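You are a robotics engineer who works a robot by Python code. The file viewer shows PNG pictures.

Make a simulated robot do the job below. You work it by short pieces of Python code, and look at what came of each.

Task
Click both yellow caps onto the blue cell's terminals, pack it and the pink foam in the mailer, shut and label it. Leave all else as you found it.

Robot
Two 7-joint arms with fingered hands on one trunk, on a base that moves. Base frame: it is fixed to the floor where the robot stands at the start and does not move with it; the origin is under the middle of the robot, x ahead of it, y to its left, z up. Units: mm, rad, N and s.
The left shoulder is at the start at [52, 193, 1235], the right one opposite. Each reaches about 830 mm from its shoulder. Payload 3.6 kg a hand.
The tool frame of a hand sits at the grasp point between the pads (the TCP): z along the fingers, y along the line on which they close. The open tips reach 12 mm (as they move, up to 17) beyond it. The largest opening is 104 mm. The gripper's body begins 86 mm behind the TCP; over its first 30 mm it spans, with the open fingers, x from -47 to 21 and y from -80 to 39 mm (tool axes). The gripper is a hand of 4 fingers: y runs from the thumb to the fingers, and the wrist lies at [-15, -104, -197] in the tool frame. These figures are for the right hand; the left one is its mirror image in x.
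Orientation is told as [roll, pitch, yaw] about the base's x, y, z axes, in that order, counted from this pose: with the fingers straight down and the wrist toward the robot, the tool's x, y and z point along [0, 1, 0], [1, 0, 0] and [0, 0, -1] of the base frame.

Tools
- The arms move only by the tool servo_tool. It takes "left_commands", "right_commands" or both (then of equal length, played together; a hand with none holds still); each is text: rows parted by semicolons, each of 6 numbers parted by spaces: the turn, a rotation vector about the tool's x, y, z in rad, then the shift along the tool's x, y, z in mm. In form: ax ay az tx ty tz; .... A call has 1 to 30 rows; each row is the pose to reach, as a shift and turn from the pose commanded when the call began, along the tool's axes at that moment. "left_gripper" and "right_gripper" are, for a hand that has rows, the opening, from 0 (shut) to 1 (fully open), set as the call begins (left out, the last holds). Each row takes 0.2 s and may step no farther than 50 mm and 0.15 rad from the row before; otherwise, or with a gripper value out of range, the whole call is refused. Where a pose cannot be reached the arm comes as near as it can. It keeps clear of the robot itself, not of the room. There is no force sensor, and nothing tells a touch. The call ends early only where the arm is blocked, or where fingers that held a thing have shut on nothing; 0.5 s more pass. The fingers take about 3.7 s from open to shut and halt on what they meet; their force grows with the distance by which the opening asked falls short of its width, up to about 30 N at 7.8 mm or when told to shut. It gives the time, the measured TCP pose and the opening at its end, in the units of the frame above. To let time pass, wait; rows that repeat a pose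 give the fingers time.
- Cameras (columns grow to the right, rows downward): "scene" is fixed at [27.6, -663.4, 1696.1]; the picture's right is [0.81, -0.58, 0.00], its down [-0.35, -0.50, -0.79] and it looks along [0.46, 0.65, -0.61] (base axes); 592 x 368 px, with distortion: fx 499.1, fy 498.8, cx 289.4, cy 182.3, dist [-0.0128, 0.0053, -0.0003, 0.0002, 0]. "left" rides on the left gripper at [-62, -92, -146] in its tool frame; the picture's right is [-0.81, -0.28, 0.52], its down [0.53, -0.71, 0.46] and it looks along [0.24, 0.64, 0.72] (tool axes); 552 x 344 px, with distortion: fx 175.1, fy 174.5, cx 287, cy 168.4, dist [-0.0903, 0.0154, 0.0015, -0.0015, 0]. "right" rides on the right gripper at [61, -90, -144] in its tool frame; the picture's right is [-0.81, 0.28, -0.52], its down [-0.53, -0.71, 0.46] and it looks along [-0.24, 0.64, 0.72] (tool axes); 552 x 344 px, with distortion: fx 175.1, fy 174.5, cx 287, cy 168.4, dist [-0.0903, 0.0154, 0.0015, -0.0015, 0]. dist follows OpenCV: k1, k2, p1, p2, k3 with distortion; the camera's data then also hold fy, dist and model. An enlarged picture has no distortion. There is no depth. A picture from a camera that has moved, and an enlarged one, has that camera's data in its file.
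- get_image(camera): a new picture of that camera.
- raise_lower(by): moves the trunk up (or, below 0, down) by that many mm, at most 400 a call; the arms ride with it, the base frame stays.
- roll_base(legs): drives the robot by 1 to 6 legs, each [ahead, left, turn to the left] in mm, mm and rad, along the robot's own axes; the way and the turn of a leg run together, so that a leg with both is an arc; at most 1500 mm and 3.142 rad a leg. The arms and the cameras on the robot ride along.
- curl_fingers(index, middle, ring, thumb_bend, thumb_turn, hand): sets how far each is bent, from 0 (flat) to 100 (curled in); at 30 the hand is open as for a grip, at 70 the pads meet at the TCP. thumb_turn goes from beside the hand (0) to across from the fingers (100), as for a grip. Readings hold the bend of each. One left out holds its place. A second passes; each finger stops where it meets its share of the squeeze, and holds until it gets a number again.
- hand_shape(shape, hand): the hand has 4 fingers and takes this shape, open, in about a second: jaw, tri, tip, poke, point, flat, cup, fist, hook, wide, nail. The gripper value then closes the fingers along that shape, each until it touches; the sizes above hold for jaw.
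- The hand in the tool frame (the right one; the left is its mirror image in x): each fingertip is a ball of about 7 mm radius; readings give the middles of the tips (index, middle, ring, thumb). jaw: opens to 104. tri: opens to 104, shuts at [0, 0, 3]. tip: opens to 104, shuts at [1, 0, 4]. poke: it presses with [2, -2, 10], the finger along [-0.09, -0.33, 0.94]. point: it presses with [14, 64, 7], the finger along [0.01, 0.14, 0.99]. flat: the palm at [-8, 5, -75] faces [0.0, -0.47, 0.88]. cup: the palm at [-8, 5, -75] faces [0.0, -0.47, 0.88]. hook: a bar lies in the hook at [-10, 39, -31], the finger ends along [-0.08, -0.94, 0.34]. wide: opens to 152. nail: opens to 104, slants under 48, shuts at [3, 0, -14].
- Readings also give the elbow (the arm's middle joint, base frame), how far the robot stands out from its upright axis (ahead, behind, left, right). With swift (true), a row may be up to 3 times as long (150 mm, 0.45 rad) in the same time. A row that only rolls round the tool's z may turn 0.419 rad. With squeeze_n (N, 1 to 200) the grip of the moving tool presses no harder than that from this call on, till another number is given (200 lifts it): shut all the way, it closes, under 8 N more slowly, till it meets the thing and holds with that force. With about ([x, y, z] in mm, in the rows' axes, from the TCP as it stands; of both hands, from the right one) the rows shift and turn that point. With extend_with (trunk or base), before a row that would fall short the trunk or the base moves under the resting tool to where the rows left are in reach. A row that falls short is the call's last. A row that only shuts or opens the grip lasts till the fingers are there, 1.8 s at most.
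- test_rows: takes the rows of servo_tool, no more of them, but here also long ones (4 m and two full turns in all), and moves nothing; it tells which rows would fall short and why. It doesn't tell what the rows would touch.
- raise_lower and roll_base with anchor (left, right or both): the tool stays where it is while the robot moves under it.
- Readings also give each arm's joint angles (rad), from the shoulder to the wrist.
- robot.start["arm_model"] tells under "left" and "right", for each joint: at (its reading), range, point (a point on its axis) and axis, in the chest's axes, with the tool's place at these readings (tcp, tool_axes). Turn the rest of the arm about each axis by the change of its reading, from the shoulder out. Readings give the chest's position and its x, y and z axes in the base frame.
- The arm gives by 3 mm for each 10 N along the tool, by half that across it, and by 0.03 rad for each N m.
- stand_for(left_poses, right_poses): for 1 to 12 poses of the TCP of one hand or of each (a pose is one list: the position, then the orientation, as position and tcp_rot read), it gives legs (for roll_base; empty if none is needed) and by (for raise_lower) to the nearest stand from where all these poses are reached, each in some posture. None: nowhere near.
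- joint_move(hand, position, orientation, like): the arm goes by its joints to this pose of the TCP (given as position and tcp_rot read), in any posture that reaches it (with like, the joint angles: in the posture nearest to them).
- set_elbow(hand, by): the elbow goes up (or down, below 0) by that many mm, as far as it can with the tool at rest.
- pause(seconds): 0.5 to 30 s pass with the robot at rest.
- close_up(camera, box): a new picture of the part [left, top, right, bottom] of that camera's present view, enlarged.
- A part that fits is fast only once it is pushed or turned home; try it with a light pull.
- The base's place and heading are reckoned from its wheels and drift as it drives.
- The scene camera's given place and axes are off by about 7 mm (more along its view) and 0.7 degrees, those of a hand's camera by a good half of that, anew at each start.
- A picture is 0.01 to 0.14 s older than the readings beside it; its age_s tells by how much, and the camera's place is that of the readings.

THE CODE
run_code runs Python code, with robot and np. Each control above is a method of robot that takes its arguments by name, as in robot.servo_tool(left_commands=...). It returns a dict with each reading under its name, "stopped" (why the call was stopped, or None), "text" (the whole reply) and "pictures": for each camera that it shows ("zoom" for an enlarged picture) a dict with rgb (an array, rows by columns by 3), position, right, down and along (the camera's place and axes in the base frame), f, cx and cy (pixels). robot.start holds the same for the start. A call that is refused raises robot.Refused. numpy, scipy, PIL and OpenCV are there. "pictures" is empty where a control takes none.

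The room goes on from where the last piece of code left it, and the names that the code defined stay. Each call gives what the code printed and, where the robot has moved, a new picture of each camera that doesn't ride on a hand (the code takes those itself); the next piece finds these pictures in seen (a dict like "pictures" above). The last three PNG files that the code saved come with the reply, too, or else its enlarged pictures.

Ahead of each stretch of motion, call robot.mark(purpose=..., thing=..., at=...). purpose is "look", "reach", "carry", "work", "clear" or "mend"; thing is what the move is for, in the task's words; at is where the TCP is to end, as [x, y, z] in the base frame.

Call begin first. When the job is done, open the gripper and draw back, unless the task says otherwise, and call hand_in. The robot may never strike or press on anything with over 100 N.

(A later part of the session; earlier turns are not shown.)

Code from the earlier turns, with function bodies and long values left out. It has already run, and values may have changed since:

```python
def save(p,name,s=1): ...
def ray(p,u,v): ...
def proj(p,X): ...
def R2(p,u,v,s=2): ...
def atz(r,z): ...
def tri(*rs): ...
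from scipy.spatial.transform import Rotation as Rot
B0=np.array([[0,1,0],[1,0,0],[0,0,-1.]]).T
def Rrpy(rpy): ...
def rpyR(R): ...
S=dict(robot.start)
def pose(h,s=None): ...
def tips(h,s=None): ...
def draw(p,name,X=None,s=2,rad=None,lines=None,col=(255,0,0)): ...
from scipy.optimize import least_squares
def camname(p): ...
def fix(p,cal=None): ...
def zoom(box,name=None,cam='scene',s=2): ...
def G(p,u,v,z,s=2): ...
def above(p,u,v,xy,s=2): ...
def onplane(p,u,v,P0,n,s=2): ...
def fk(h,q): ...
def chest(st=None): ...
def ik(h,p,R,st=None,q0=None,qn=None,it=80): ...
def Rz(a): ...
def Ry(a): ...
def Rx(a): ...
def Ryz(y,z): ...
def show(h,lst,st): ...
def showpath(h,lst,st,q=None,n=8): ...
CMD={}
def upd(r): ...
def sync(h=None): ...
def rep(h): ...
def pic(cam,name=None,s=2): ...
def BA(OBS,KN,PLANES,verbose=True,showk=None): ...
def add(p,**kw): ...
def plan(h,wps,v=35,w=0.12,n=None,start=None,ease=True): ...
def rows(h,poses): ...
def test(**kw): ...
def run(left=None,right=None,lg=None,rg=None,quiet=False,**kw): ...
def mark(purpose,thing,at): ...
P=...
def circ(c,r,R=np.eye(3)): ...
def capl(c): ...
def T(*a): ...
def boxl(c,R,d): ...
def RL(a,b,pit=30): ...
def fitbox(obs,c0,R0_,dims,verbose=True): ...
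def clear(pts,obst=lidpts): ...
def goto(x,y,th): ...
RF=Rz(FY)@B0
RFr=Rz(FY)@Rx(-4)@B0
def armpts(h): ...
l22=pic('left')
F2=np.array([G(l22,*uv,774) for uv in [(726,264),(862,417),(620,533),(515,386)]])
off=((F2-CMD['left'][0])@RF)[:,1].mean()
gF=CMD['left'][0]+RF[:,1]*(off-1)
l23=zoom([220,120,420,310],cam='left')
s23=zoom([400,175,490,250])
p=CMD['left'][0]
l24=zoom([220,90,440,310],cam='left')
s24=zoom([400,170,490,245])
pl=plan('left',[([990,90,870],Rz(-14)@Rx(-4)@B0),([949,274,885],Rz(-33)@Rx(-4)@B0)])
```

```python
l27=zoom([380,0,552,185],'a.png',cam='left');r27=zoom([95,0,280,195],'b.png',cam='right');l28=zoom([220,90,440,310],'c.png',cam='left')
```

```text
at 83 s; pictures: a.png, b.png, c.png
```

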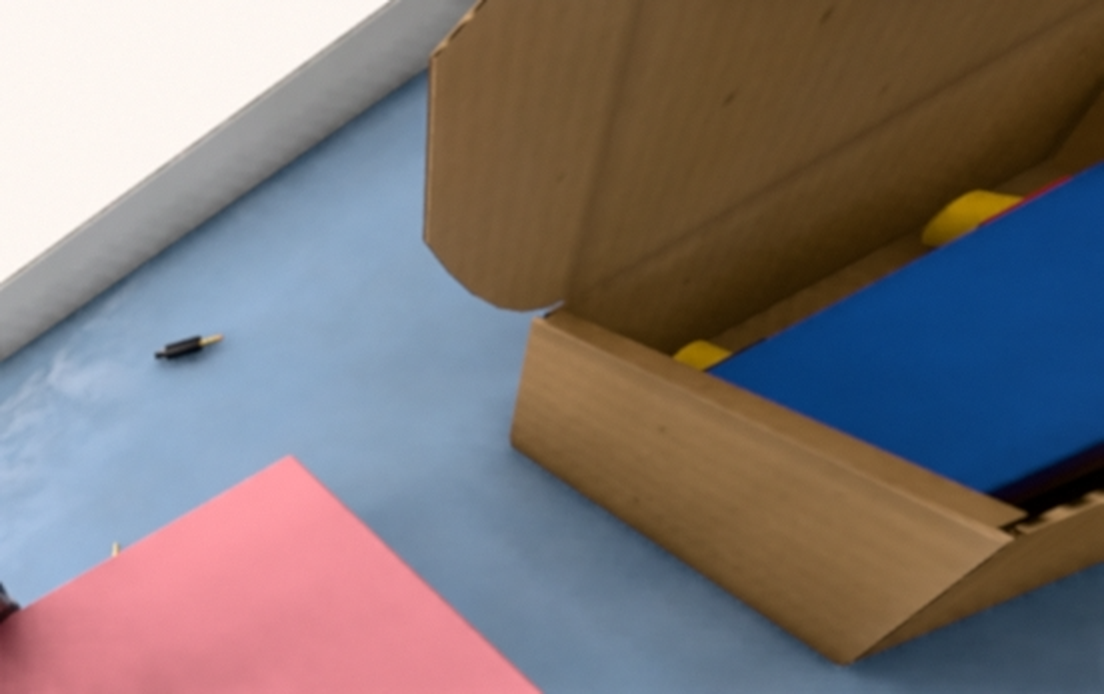

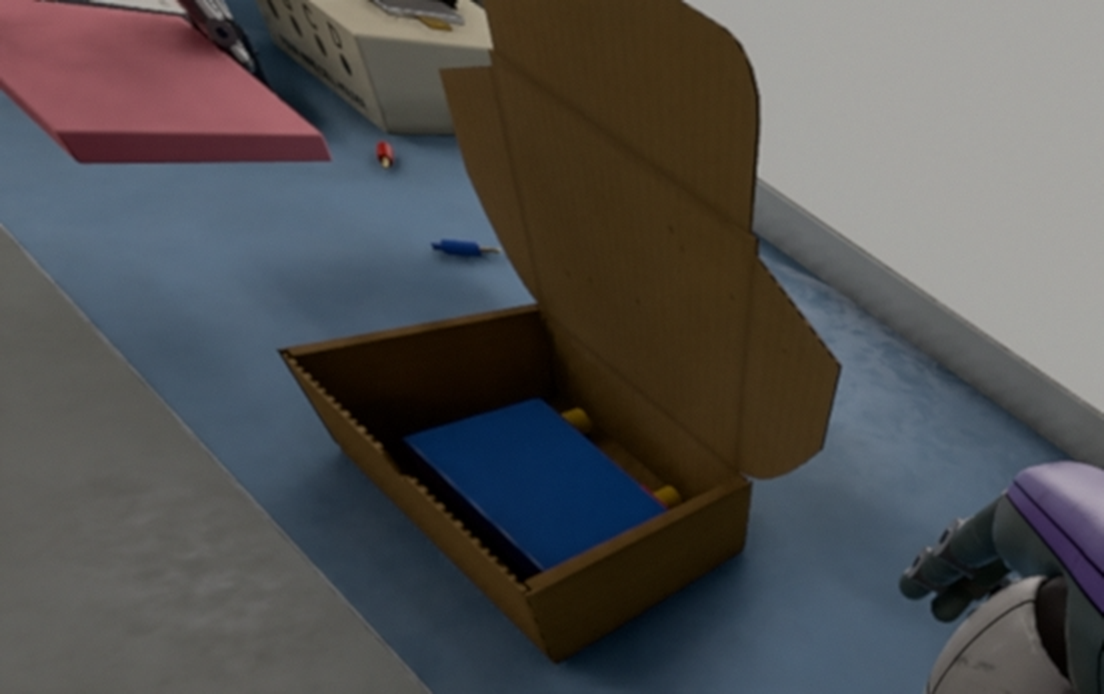

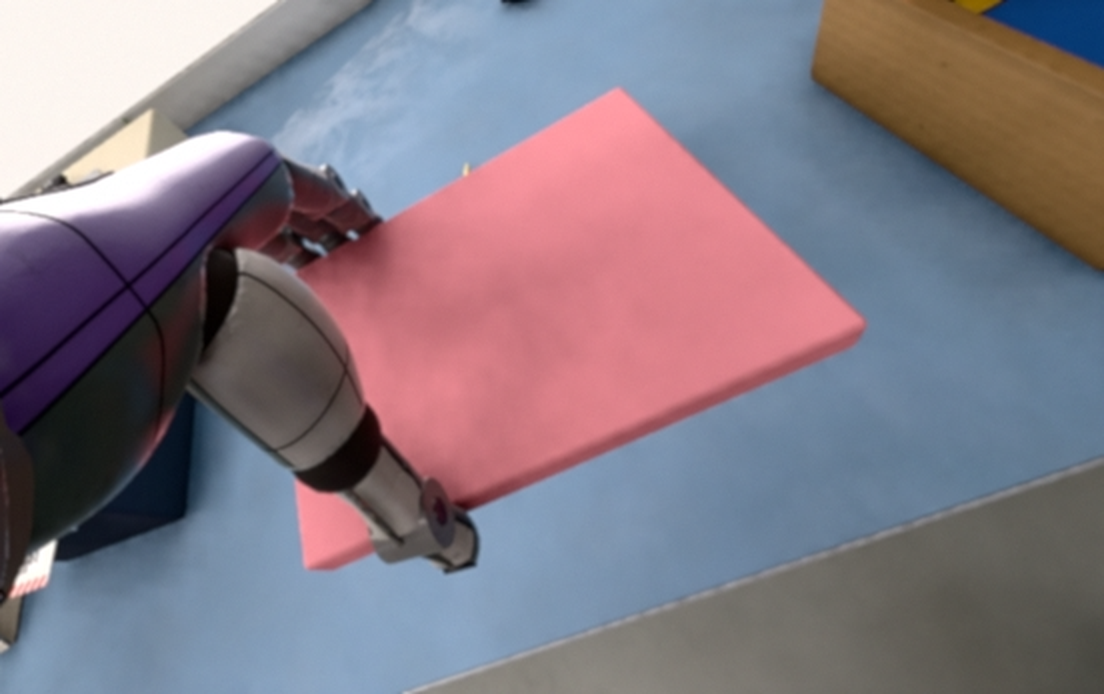

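```python
ob=[(l27,531,321,'BLtop'),(l27,1015,539,'FLtop'),(l27,845,665,'FLbot'),(l27,730,97,'d1'),(l27,826,14,'d2'),(l27,430,57,'dustL'),(l27,424,240,'dustL2'),(l27,115,544,'blue tip'),
(r27,277,350,'FLtop'),(r27,528,594,'FRtop'),(r27,555,661,'FRbot'),(r27,753,484,'BRtop'),(r27,841,368,'dustR'),(r27,440,70,'dustL'),(r27,757,237,'lidR'),(r27,499,251,'blue tip')]
def drift(ob):
    c0=np.array([700,-50,0.])
    def res(x):
        R=Rz(x[2]);r=[]
        for p,u,v,k in ob:
            o,d=R2(fix(p),u,v);X=c0+R@(P[k]-c0)+[x[0],x[1],0];r+=list(np.cross(X-o,d))
        return np.array(r)
    s=least_squares(res,np.zeros(3),loss='soft_l1');print(s.x,np.linalg.norm(res(s.x).reshape(-1,3),axis=1).round(1))
    R=Rz(s.x[2]);return R,c0-R@c0+[s.x[0],s.x[1],0]
DR,Dt=drift(ob)
fix0=fix
def fix(p,cal=None):
    q=fix0(p,cal)
    if camname(p)=='scene':
        q['position']=DR@q['position']+Dt
        for k in('right','down','along'):q[k]=DR@q[k]
    return q
Q={k:DR@v+Dt for k,v in P.items()}
for k in ['FLtop','FRtop','BRtop','BLtop','lidL','lidR','dustL','dustR']:print(k,Q[k])
p,R=pose('left')
FD=[114,169,14]
cf,Rf=fitbox([(l28,620,87,(1,-1,1)),(l28,866,323,(-1,-1,1)),(l28,304,569,(-1,1,1)),(r27,57,131,(-1,-1,1)),(r27,323,136,(1,-1,1)),(r27,79,163,(-1,-1,-1)),(r27,331,160,(1,-1,-1))],p+[0,-38,0],np.eye(3),FD)
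cfT=R.T@(cf-p);RfT=R.T@Rf;print(cf,cfT,np.degrees(Rot.from_matrix(Rf).as_euler('xyz')))
```

```text
[-0.857  7.31   0.584] [1.  1.5 0.7 1.3 1.  1.  1.3 0.7 0.1 1.4 1.7 1.2 0.3 0.9 1.7 3.5]
FLtop [622.792  72.649 832.29 ]
FRtop [ 629.63  -155.906  831.656]
BRtop [ 778.992 -151.91   831.056]
BLtop [773.383  76.048 831.465]
lidL [771.718  63.233 976.34 ]
lidR [ 777.544 -139.785  975.891]
dustL [771.17  125.993 947.655]
dustR [ 779.77  -200.996  946.473]
res [0.4 1.  0.3 0.3 0.6 0.4 1.4]
[661.52  285.225 880.278] [-37.59   -0.705   5.418] [1.102 0.671 2.066]
at 83 s; pictures: none, as the robot has not moved
```

```python
BY=1.6;BC=np.array([701.2,-39.8,0])
RFd=Rz(BY+0.6)@Ry(-15)@Rx(-5)@B0
gD=np.array([699.6,-3.0,815.])
print('foam',gD+RFd@cfT,np.degrees(Rot.from_matrix(RFd@RfT).as_euler('xyz')))
mark('carry','pink foam',gD)
pl=plan('left',[([678,60,888],RFd),(gD+[-2,0,52],RFd)])
test(left=pl+[(gD,RFd)])
run(left=pl)
l29=pic('left','a.png');r29=zoom([95,20,280,195],'b.png',cam='right');s29=zoom([290,170,440,310],'c.png')
```

```text
foam [700.924 -40.897 812.769] [  0.575 -14.51    1.309]
every row is in reach
left fingertips at the last pose, as now bent (base frame): [[760.0, -6.0, 833.0], [760.0, 11.0, 829.0], [760.0, 27.0, 832.0], [638.0, -6.0, 801.0]]
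{"left joints allow a turn about the tool's z of": [1.396, -1.396]}
left pos [697.3  -2.4 868.4] rpy [ -5.2 -15.    2.1] dev [-0.3  0.6  1.4] [-0.2  0.  -0.2] gap 113.3 q [1.089, 0.361, -1.297, 1.868, -0.079, -1.401, 1.377] stop None t 86.4
   tips [[-7.3, 62.0, -0.3], [11.0, 62.3, 2.6], [26.3, 63.8, -1.9], [-0.1, -64.6, -0.9]] bend [29.0, 28.0, 28.0, 38.0, 97.0] elb [450.1, 301.1, 1013.1]
at 86 s; pictures: scene, a.png, b.png, c.png
```

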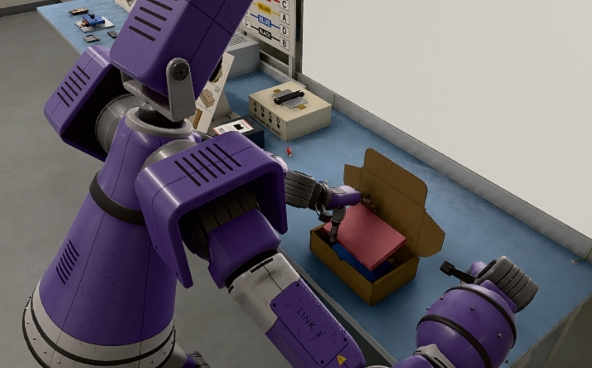

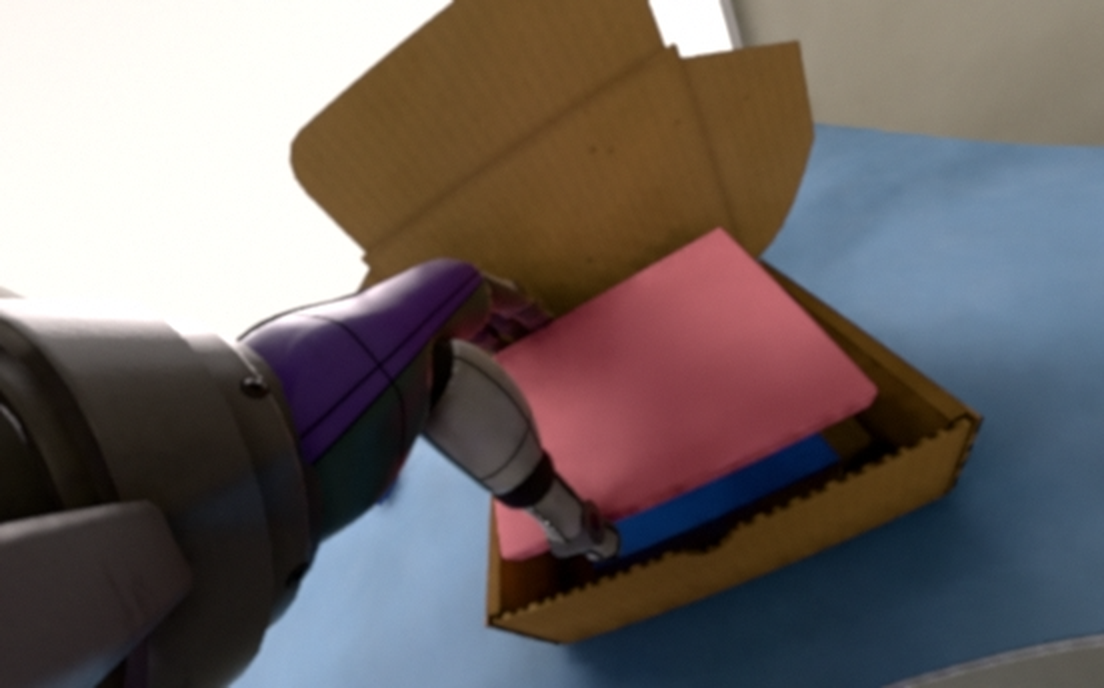

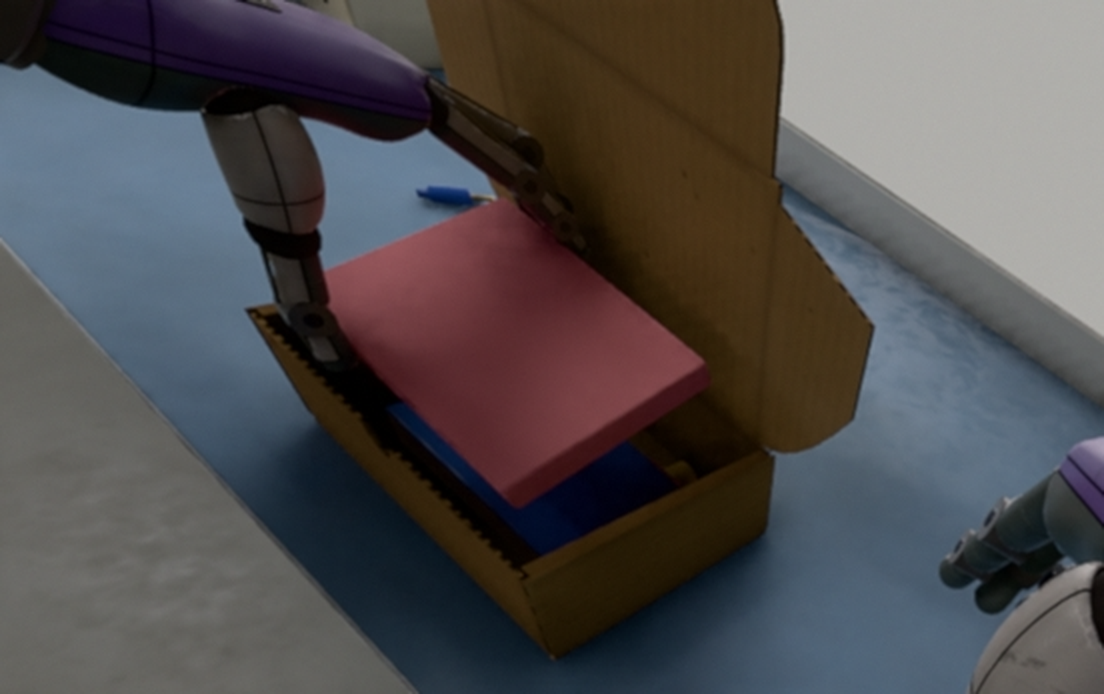

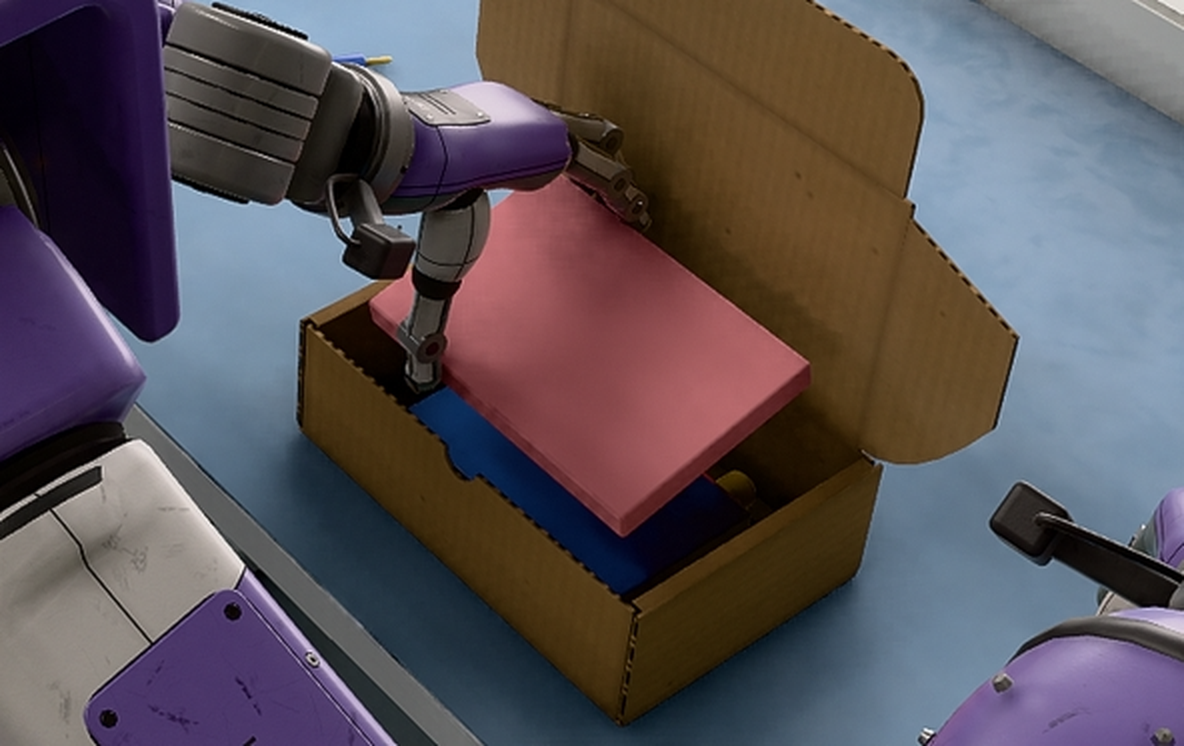

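```python
gD=np.array([702.0,-3.0,816.])
run(left=[(gD+[dx,0,z],RFd) for dx,z in ((-1,45),(0,34),(0,22),(0,11),(0,4),(0,0))])
l30=pic('left','a.png');r30=zoom([95,20,280,195],'b.png',cam='right');s30=zoom([290,170,440,310],'c.png')
```

```text
{"left joints allow a turn about the tool's z of": [1.571, -2.443]}
left pos [702.6  -1.9 818.9] rpy [ -5.2 -15.    2.1] dev [0.6 1.1 2.9] [-0.2  0.  -0.2] gap 113.3 q [1.025, 0.339, -1.318, 1.723, -0.159, -1.269, 1.422] stop None t 88.1
   tips [[-5.2, 62.5, -0.1], [11.0, 62.3, 2.6], [26.3, 63.8, -1.9], [-0.1, -64.6, -0.9]] bend [29.0, 28.0, 28.0, 38.0, 97.0] elb [436.2, 289.7, 997.9]
at 88 s; pictures: scene, a.png, b.png, c.png
```

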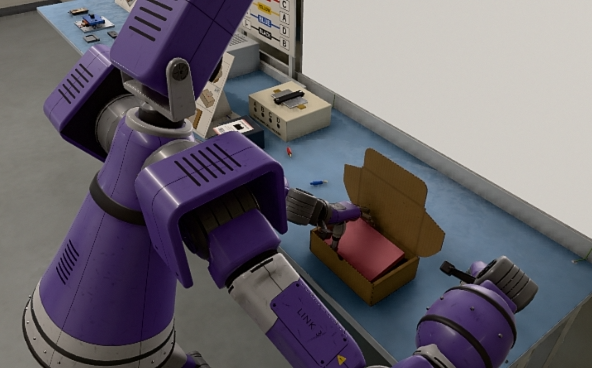

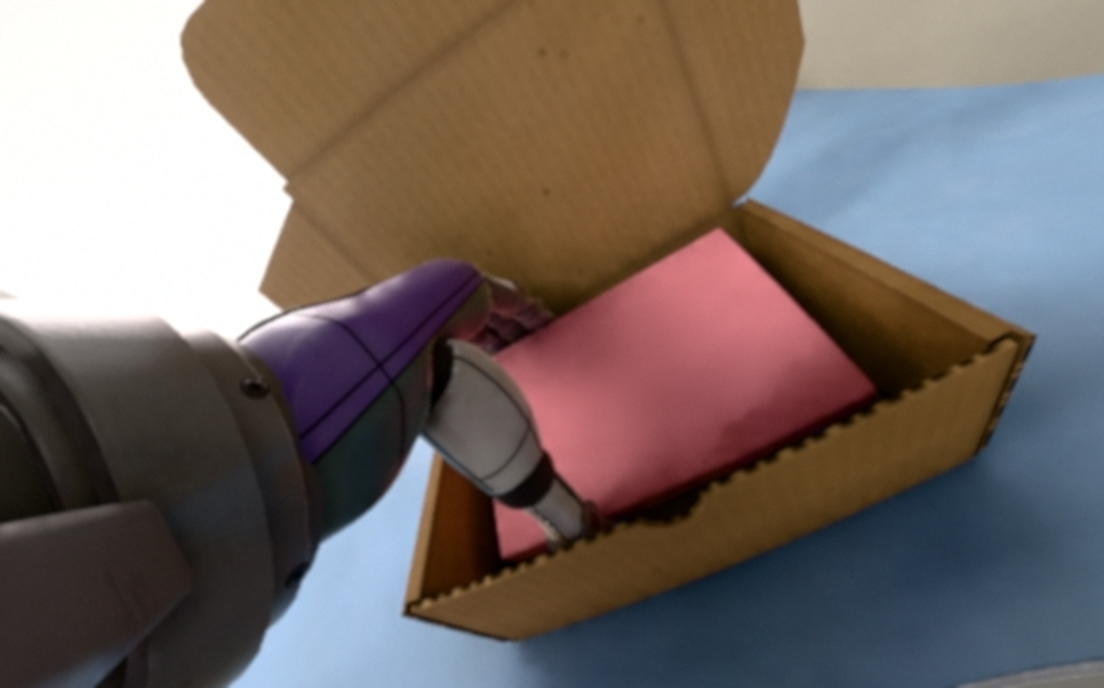

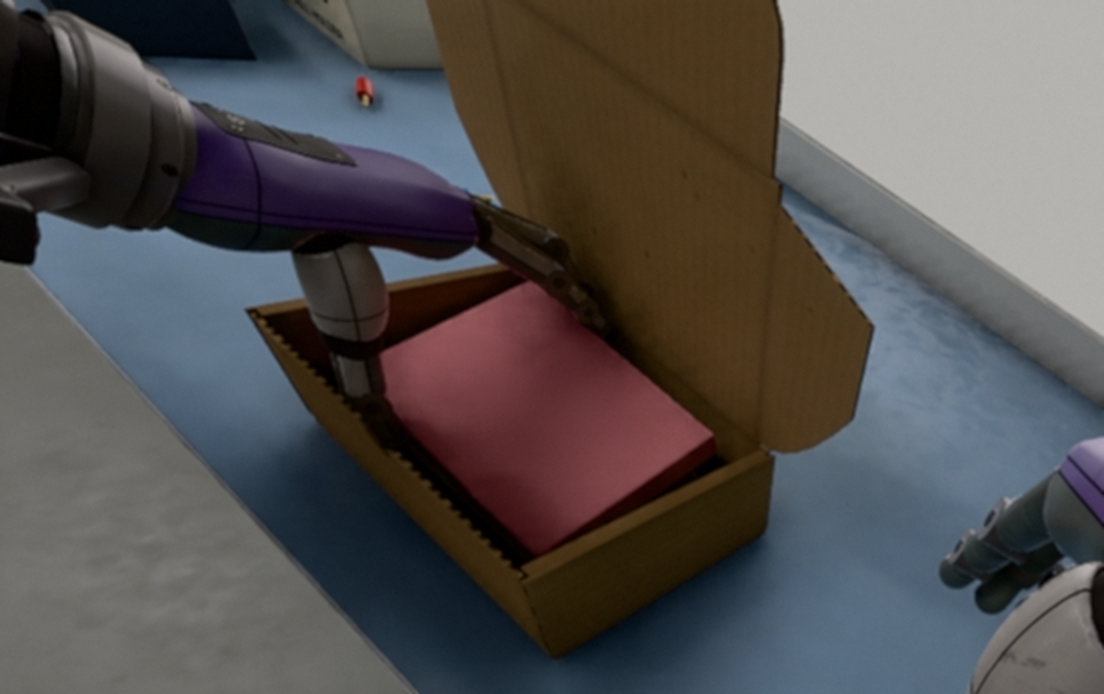

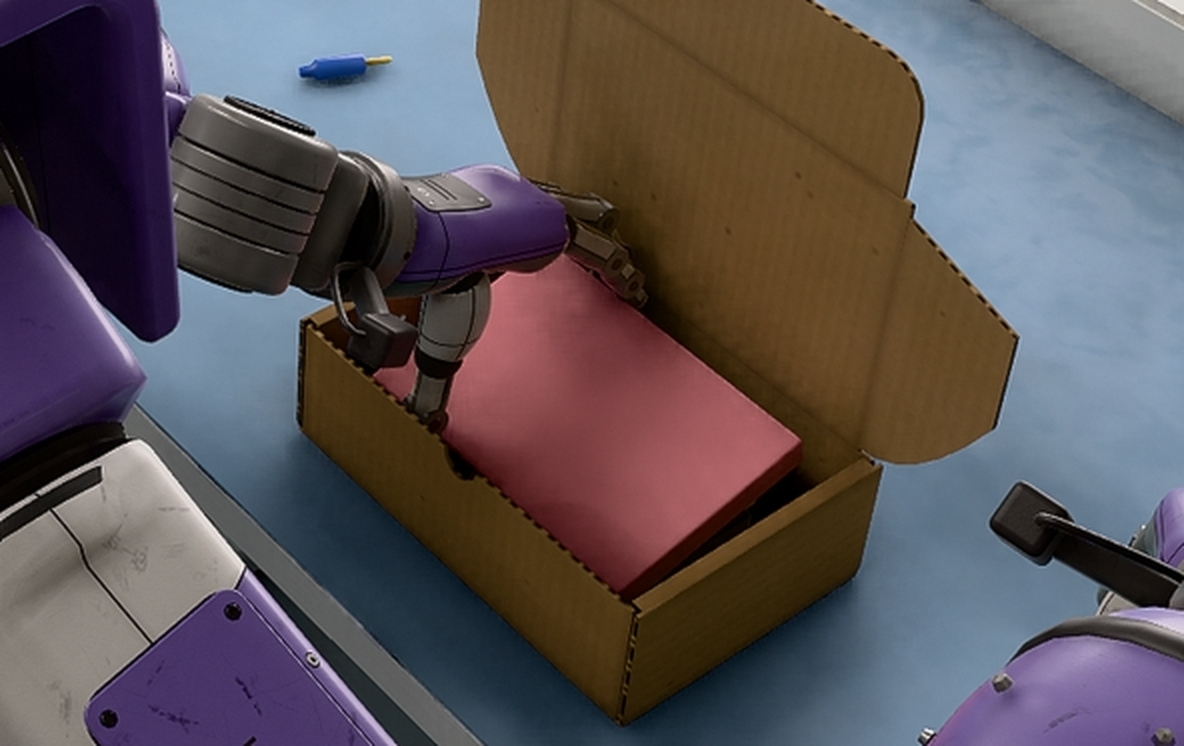

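```python
p=CMD['left'][0]
mark('clear','pink foam',p+[-10,0,90])
run(left=[(p+[-0.3,0,-1.5],RFd),(p+[-0.5,0,-2.5],RFd)],lg=0.785)
l31=pic('left','a.png');r31=zoom([95,20,280,195],'b.png',cam='right')
```

```text
{"left joints allow a turn about the tool's z of": [1.571, -2.443]}
left pos [701.   -3.2 814.7] rpy [ -5.2 -15.    2.1] dev [-0.5 -0.2  1.2] [-0.2  0.  -0.2] gap 116.6 q [1.037, 0.339, -1.337, 1.714, -0.159, -1.265, 1.44] stop None t 88.9
   tips [[-5.5, 64.4, -0.5], [11.0, 63.3, 1.0], [27.6, 64.8, -3.4], [-1.0, -65.4, -2.1]] bend [27.0, 28.0, 27.0, 12.0, 97.0] elb [437.8, 290.0, 999.3]
at 89 s; pictures: scene, a.png, b.png
```

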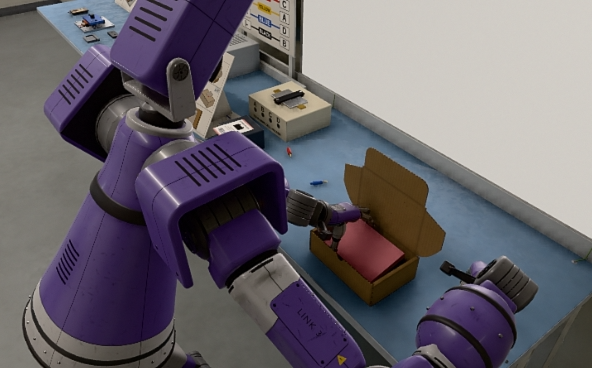

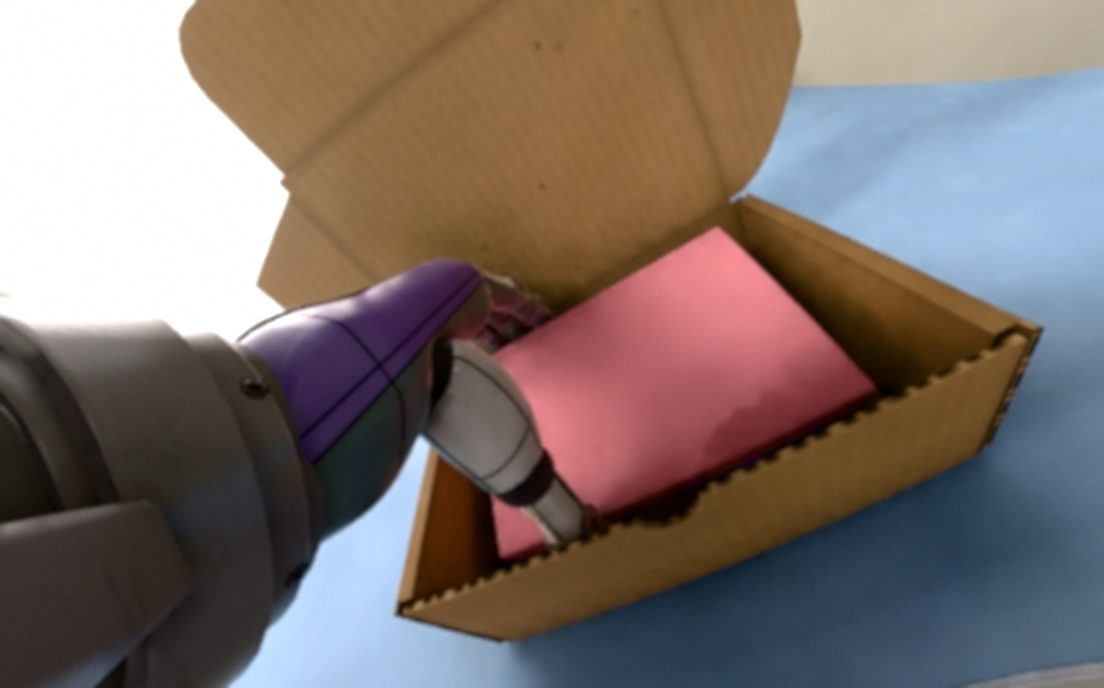

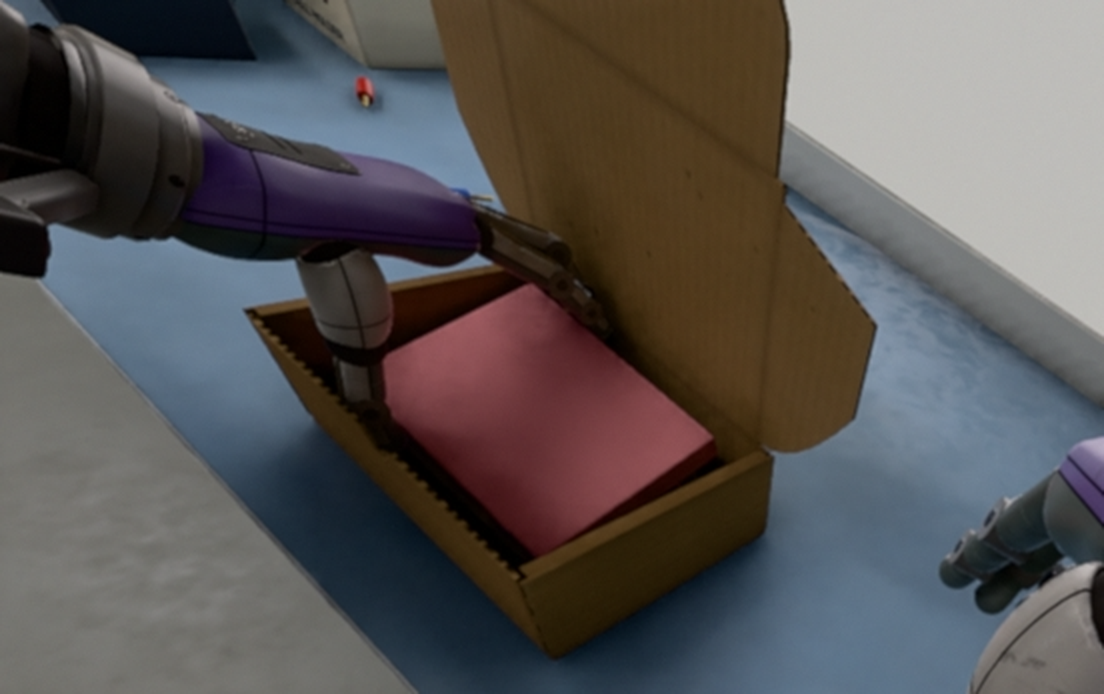

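```python
p=CMD['left'][0]
RFe=Rz(BY+0.6)@Ry(-21)@Rx(-5)@B0
run(left=plan('left',[(p+[0.5,0,7],RFe)],n=2),lg=0.805)
l31=pic('left','a.png');r31=zoom([95,20,280,195],'b.png',cam='right')
```

```text
{"left joints allow a turn about the tool's z of": [6.283, -1.92]}
left pos [704.   -2.9 821.2] rpy [ -5.  -20.8   2.5] dev [2.  0.1 0.7] [0.  0.2 0.3] gap 126.3 q [1.009, 0.344, -1.358, 1.733, -0.302, -1.267, 1.491] stop None t 89.9
   tips [[-6.0, 66.9, -1.2], [11.0, 69.3, -2.0], [28.2, 67.0, -5.0], [0.0, -68.7, -5.1]] bend [26.0, 25.0, 25.0, 0.0, 100.0] elb [428.8, 290.4, 990.7]
at 90 s; pictures: scene, a.png, b.png
```

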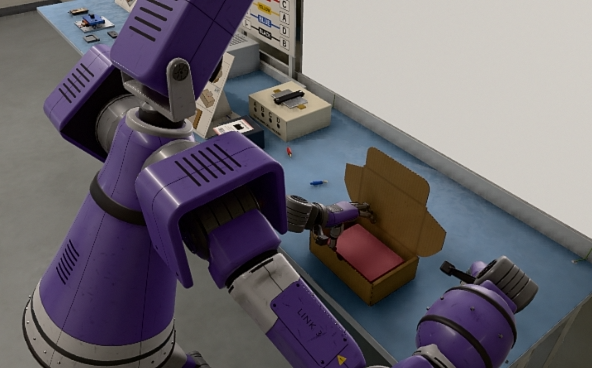

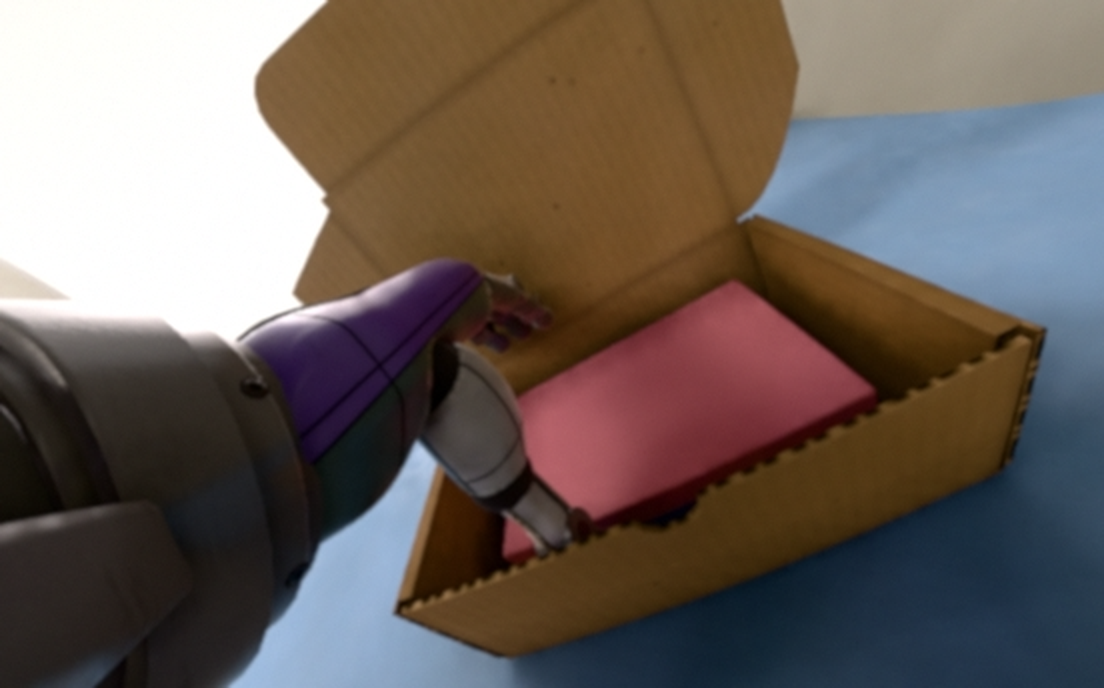

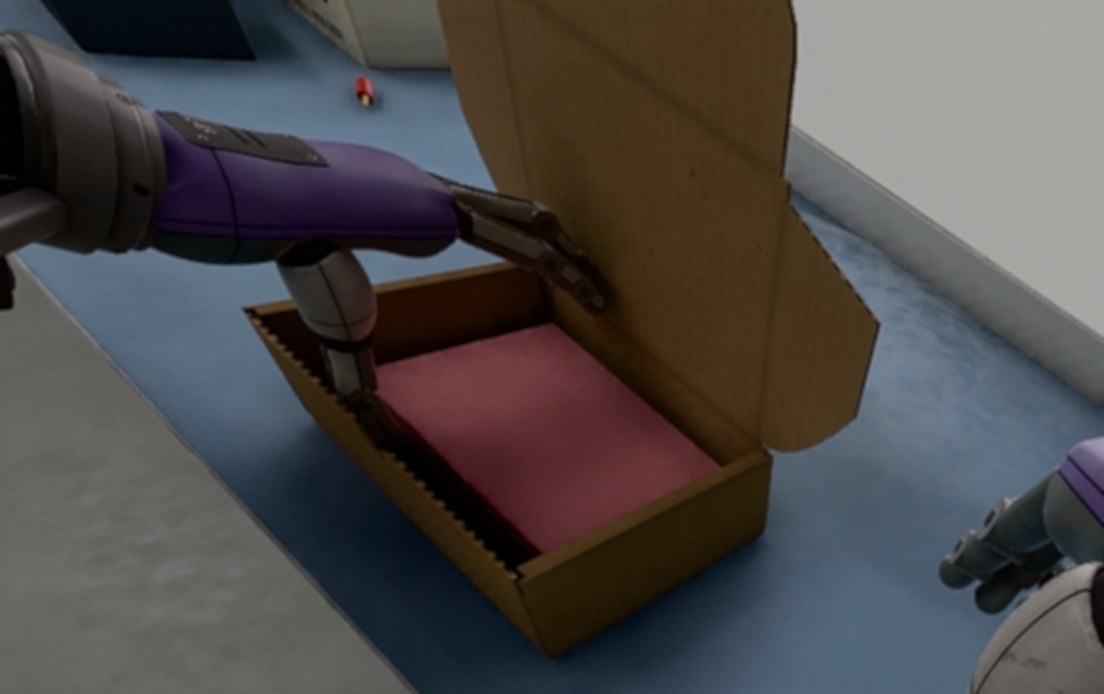

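```python
p=CMD['left'][0]
pl=[(p+[dx,0,z],RFe) for dx,z in ((0,3),(0,12),(0,27),(-2,48))]
pl+=plan('left',[([680,10,925],Rz(BY)@Rx(-15)@Ry(-15)@B0)],start=pl[-1],ease=False,v=25)
run(left=pl,lg=0.6,squeeze_n=200)
mark('reach','mailer',[720,-200,935])
upd(robot.hand_shape(shape='point',hand='left'));rep('left')
upd(robot.hand_shape(shape='point',hand='right'));rep('right')
l32=pic('left','a.png');r32=pic('right','b.png');s32=zoom([290,140,450,310],'c.png')
```

```text
{"left joints allow a turn about the tool's z of": [1.745, -1.745], 'stopped in row 4 (left hand)': 'the held thing left the tool; the commanded pose is now the measured one'}
clock: 91.6
left_position: [704.5, -2.0, 858.6]
left_tcp_rot: [-0.085, -0.368, 0.041]
left_finger_gap: 92.9
left_shape: wide
left_bend: [35.0, 35.0, 35.0, 33.0, 97.0]
left_fingertips: [[-6.3, 52.5, 3.7], [10.0, 53.4, 3.5], [27.9, 53.2, 0.0], [-0.5, -52.0, 4.1]]
left_joint angles: [1.051, 0.36, -1.332, 1.833, -0.239, -1.351, 1.435]
left_elbow: [437.7, 295.5, 1002.2]
right_position: [668.9, -334.8, 930.1]
right_tcp_rot: [0.262, -0.003, 0.388]
right_finger_gap: 94.1
right_shape: jaw
right_bend: [33.0, 33.0, 33.0, 35.0, 98.0]
right_fingertips: [[5.6, 55.0, 4.1], [-10.9, 55.5, 4.0], [-27.0, 56.4, 0.2], [0.2, -56.5, 1.9]]
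right_joint angles: [0.438, 1.096, -0.005, 1.703, 1.494, -1.11, -0.213]
right_elbow: [309.7, -453.1, 1094.4]
left joints allow a turn about the tool's z of: [1.745, -1.745]
trunk travel left (down, up): [-463.0, 73.0]
robot x, y, heading: [201.3, 14.5, 0.031]
stands out: [565.0, 260.0, 337.0, 560.0]
chest position: [236.5, 12.4, 1242.8]
chest axes: [[0.9299, 0.0321, -0.3664], [-0.0345, 0.9994, 0.0], [0.3662, 0.0126, 0.9305]]
stopped in row 4 (left hand): the held thing left the tool; the commanded pose is now the measured one
left pos [704.5  -2.  858.6] rpy [ -4.9 -21.1   2.3] dev [ 24.5 -12.  -66.4] [10.6 -5.9  0. ] gap 92.9 q [1.051, 0.36, -1.332, 1.833, -0.239, -1.351, 1.435] stop stopped in row 4 (left hand): the held thing left the tool; the commanded pose is now the measured one t 91.6
   tips [[-6.3, 52.5, 3.7], [10.0, 53.4, 3.5], [27.9, 53.2, 0.0], [-0.5, -52.0, 4.1]] bend [35.0, 35.0, 35.0, 33.0, 97.0] elb [437.7, 295.5, 1002.2]
Traceback (most recent call last):
  File "code65", line 4, in <module>
    run(left=pl,lg=0.6,squeeze_n=200)
    ~~~^^^^^^^^^^^^^^^^^^^^^^^^^^^^^^
  File "code17", line 43, in run
    sync();raise RuntimeError('stopped: '+str(r['stopped']))
           ^^^^^^^^^^^^^^^^^^^^^^^^^^^^^^^^^^^^^^^^^^^^^^^^^
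RuntimeError: stopped: stopped in row 4 (left hand): the held thing left the tool; the commanded pose is now the measured one
at 92 s; pictures: scene
```

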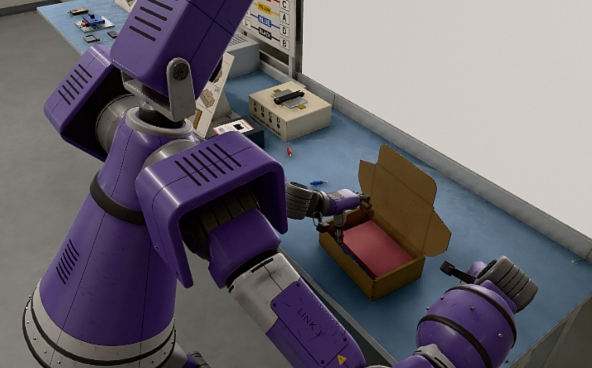

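```python
l32=pic('left','a.png');r32=zoom([95,20,280,195],'b.png',cam='right');s32=zoom([290,140,460,310],'c.png')
```

```text
at 92 s; pictures: a.png, b.png, c.png
```

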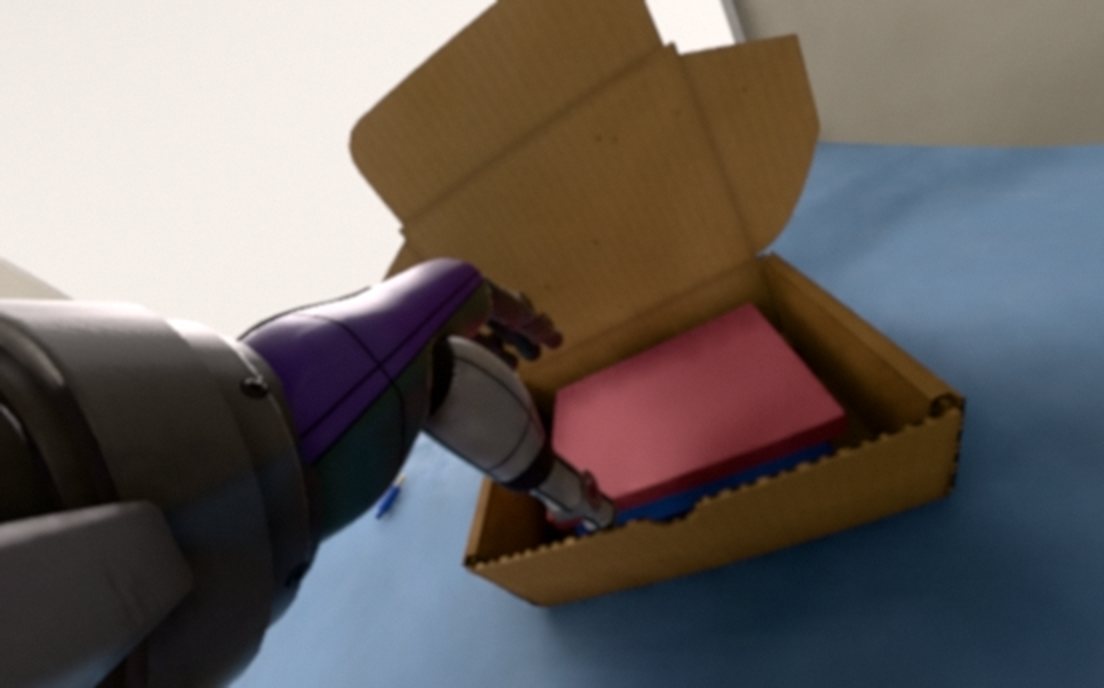

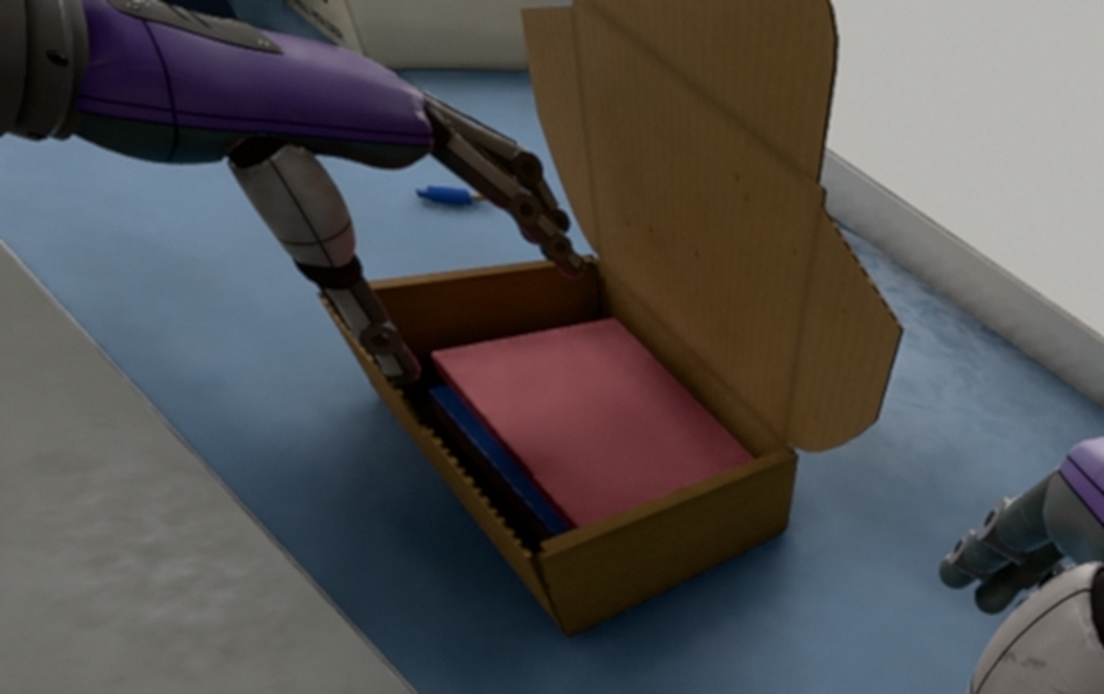

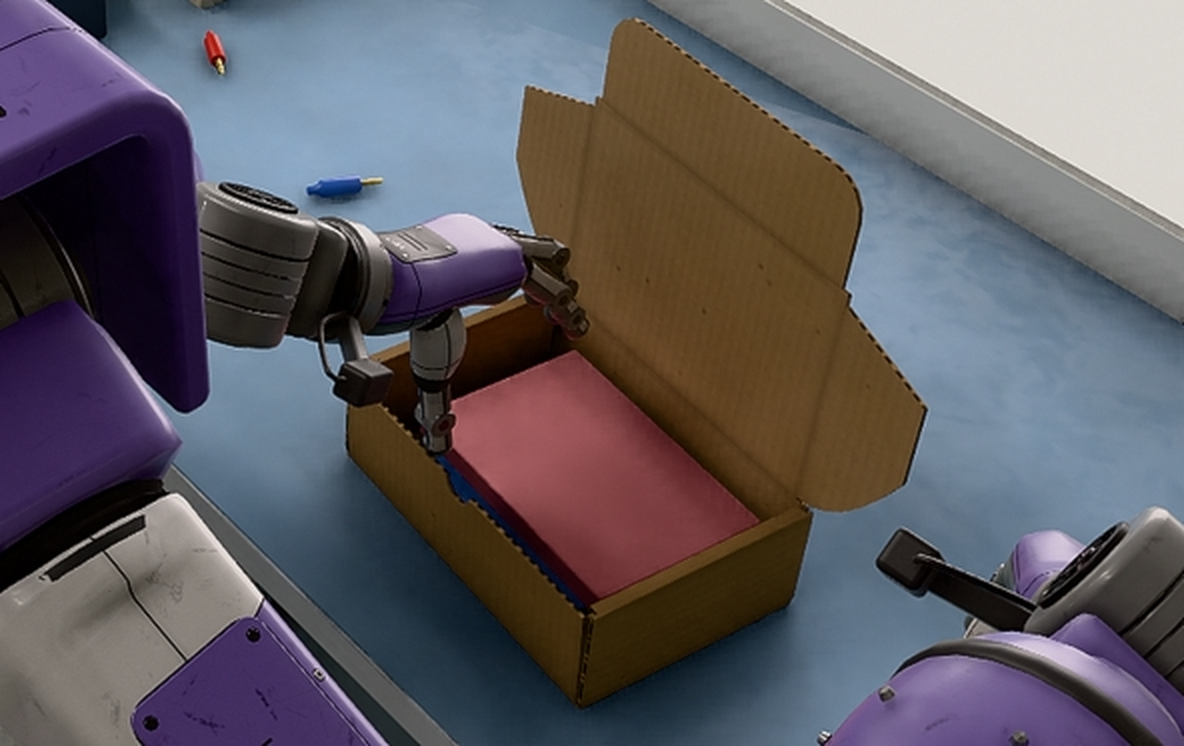

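```python
BD=[149.6,228.4,71.5]
obs=[(s32,591,611,(-1,-1,1)),(s32,813,510,(1,-1,1)),(s32,580,709,(-1,-1,-1)),(s32,347,450,(-1,1,-1)),
(l32,462,564,(-1,1,1)),(l32,965,397,(-1,-1,1)),(l32,772,253,(1,-1,1)),
(r32,538,559,(-1,-1,1)),(r32,798,453,(1,-1,1)),(r32,318,293,(-1,1,1)),(r32,568,636,(-1,-1,-1))]
cb,Rb=fitbox(obs,[720,-40,796],Rz(-4),BD);print(cb,np.degrees(Rot.from_matrix(Rb).as_euler('xyz')))
for p_,uv in [(s32,(575,350)),(r32,(613,319)),(r32,(432,353)),(l32,(555,390)),(l32,(750,304)),(l32,(847,414))]:
    print((G(p_,*uv,803.5)-cb)@Rb)
print('lid',(T((s32,850,294),(r32,824,188),(l32,673,43))[0]-cb)@Rb,(T((s32,597,97),(l32,399,231))[0]-cb)@Rb,(T((s32,928,409),(r32,904,329),(l32,797,33))[0]-cb)@Rb)
print((tips('left')-cb)@Rb)
```

```text
res [3.4 0.8 0.3 2.2 0.7 1.  2.1 1.2 1.5 3.2 1. ]
[725.066 -39.285 796.701] [-0.489 -0.042 -4.587]
[69.571 81.574  7.444]
[69.224 82.222  7.45 ]
[-43.475  82.527   7.536]
[73.794 83.474  7.457]
[ 68.976 -87.441   6.001]
[-44.173 -88.693   6.074]
lid [  80.227 -103.966  178.729] [ 79.475  99.954 180.24 ] [  79.774 -166.325  149.374]
[[ 27.123  34.364  78.121]
 [ 26.416  50.663  77.479]
 [ 23.34   68.539  79.398]
 [-70.071  28.659  39.718]]
at 92 s; pictures: none, as the robot has not moved
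```

```python
mark('reach','mailer',[700,10,925])
p,R=CMD['left']
pl=plan('left',[(p+[0,0,22],R),([700,10,925],Rz(-4.6)@Rx(-15)@Ry(-15)@B0)],v=22)
run(left=pl)
upd(robot.hand_shape(shape='point',hand='left'));rep('left')
upd(robot.hand_shape(shape='point',hand='right'));rep('right')
l33=pic('left','a.png');r33=pic('right','b.png');s33=zoom([290,140,460,310],'c.png')
```

```text
{"left joints allow a turn about the tool's z of": [1.047, -1.047]}
left pos [697.3   9.7 924.8] rpy [-15.6 -14.4  -0.7] dev [-2.7 -0.3 -0.2] [-0.1  0.1 -0.1] gap 89.9 q [1.121, 0.517, -1.182, 2.04, 0.122, -1.264, 1.353] stop None t 93.0
   tips [[-6.3, 52.5, 3.7], [10.0, 53.4, 3.5], [27.9, 53.2, 0.0], [-0.2, -53.8, 2.7]] bend [35.0, 35.0, 35.0, 36.0, 98.0] elb [440.9, 344.1, 1034.3]
left pos [697.6   9.7 924.7] rpy [-15.6 -14.5  -0.6] dev [-2.4 -0.3 -0.3] [-0.1 -0.  -0. ] gap 0.0 q [1.121, 0.517, -1.182, 2.04, 0.12, -1.265, 1.353] stop None t 94.6
   tips [[-14.4, 63.4, 0.9], [10.1, -7.5, -55.4], [25.6, -10.2, -58.0], [-18.8, 33.2, -26.9]] bend [26.0, 98.0, 97.0, 98.0, 59.0] elb [440.9, 344.1, 1034.3]
right pos [ 668.6 -334.9  930.5] rpy [14.9 -0.2 22.2] dev [-0.3 -0.1  0.4] [-0.1 -0.  -0.1] gap 0.0 q [0.436, 1.096, -0.005, 1.703, 1.494, -1.108, -0.213] stop None t 96.2
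   tips [[13.9, 63.5, 1.4], [-10.1, -7.2, -54.8], [-24.5, -10.8, -56.6], [18.8, 32.4, -28.2]] bend [26.0, 98.0, 96.0, 98.0, 58.0] elb [309.7, -453.1, 1094.4]
at 96 s; pictures: scene, a.png, b.png, c.png
```

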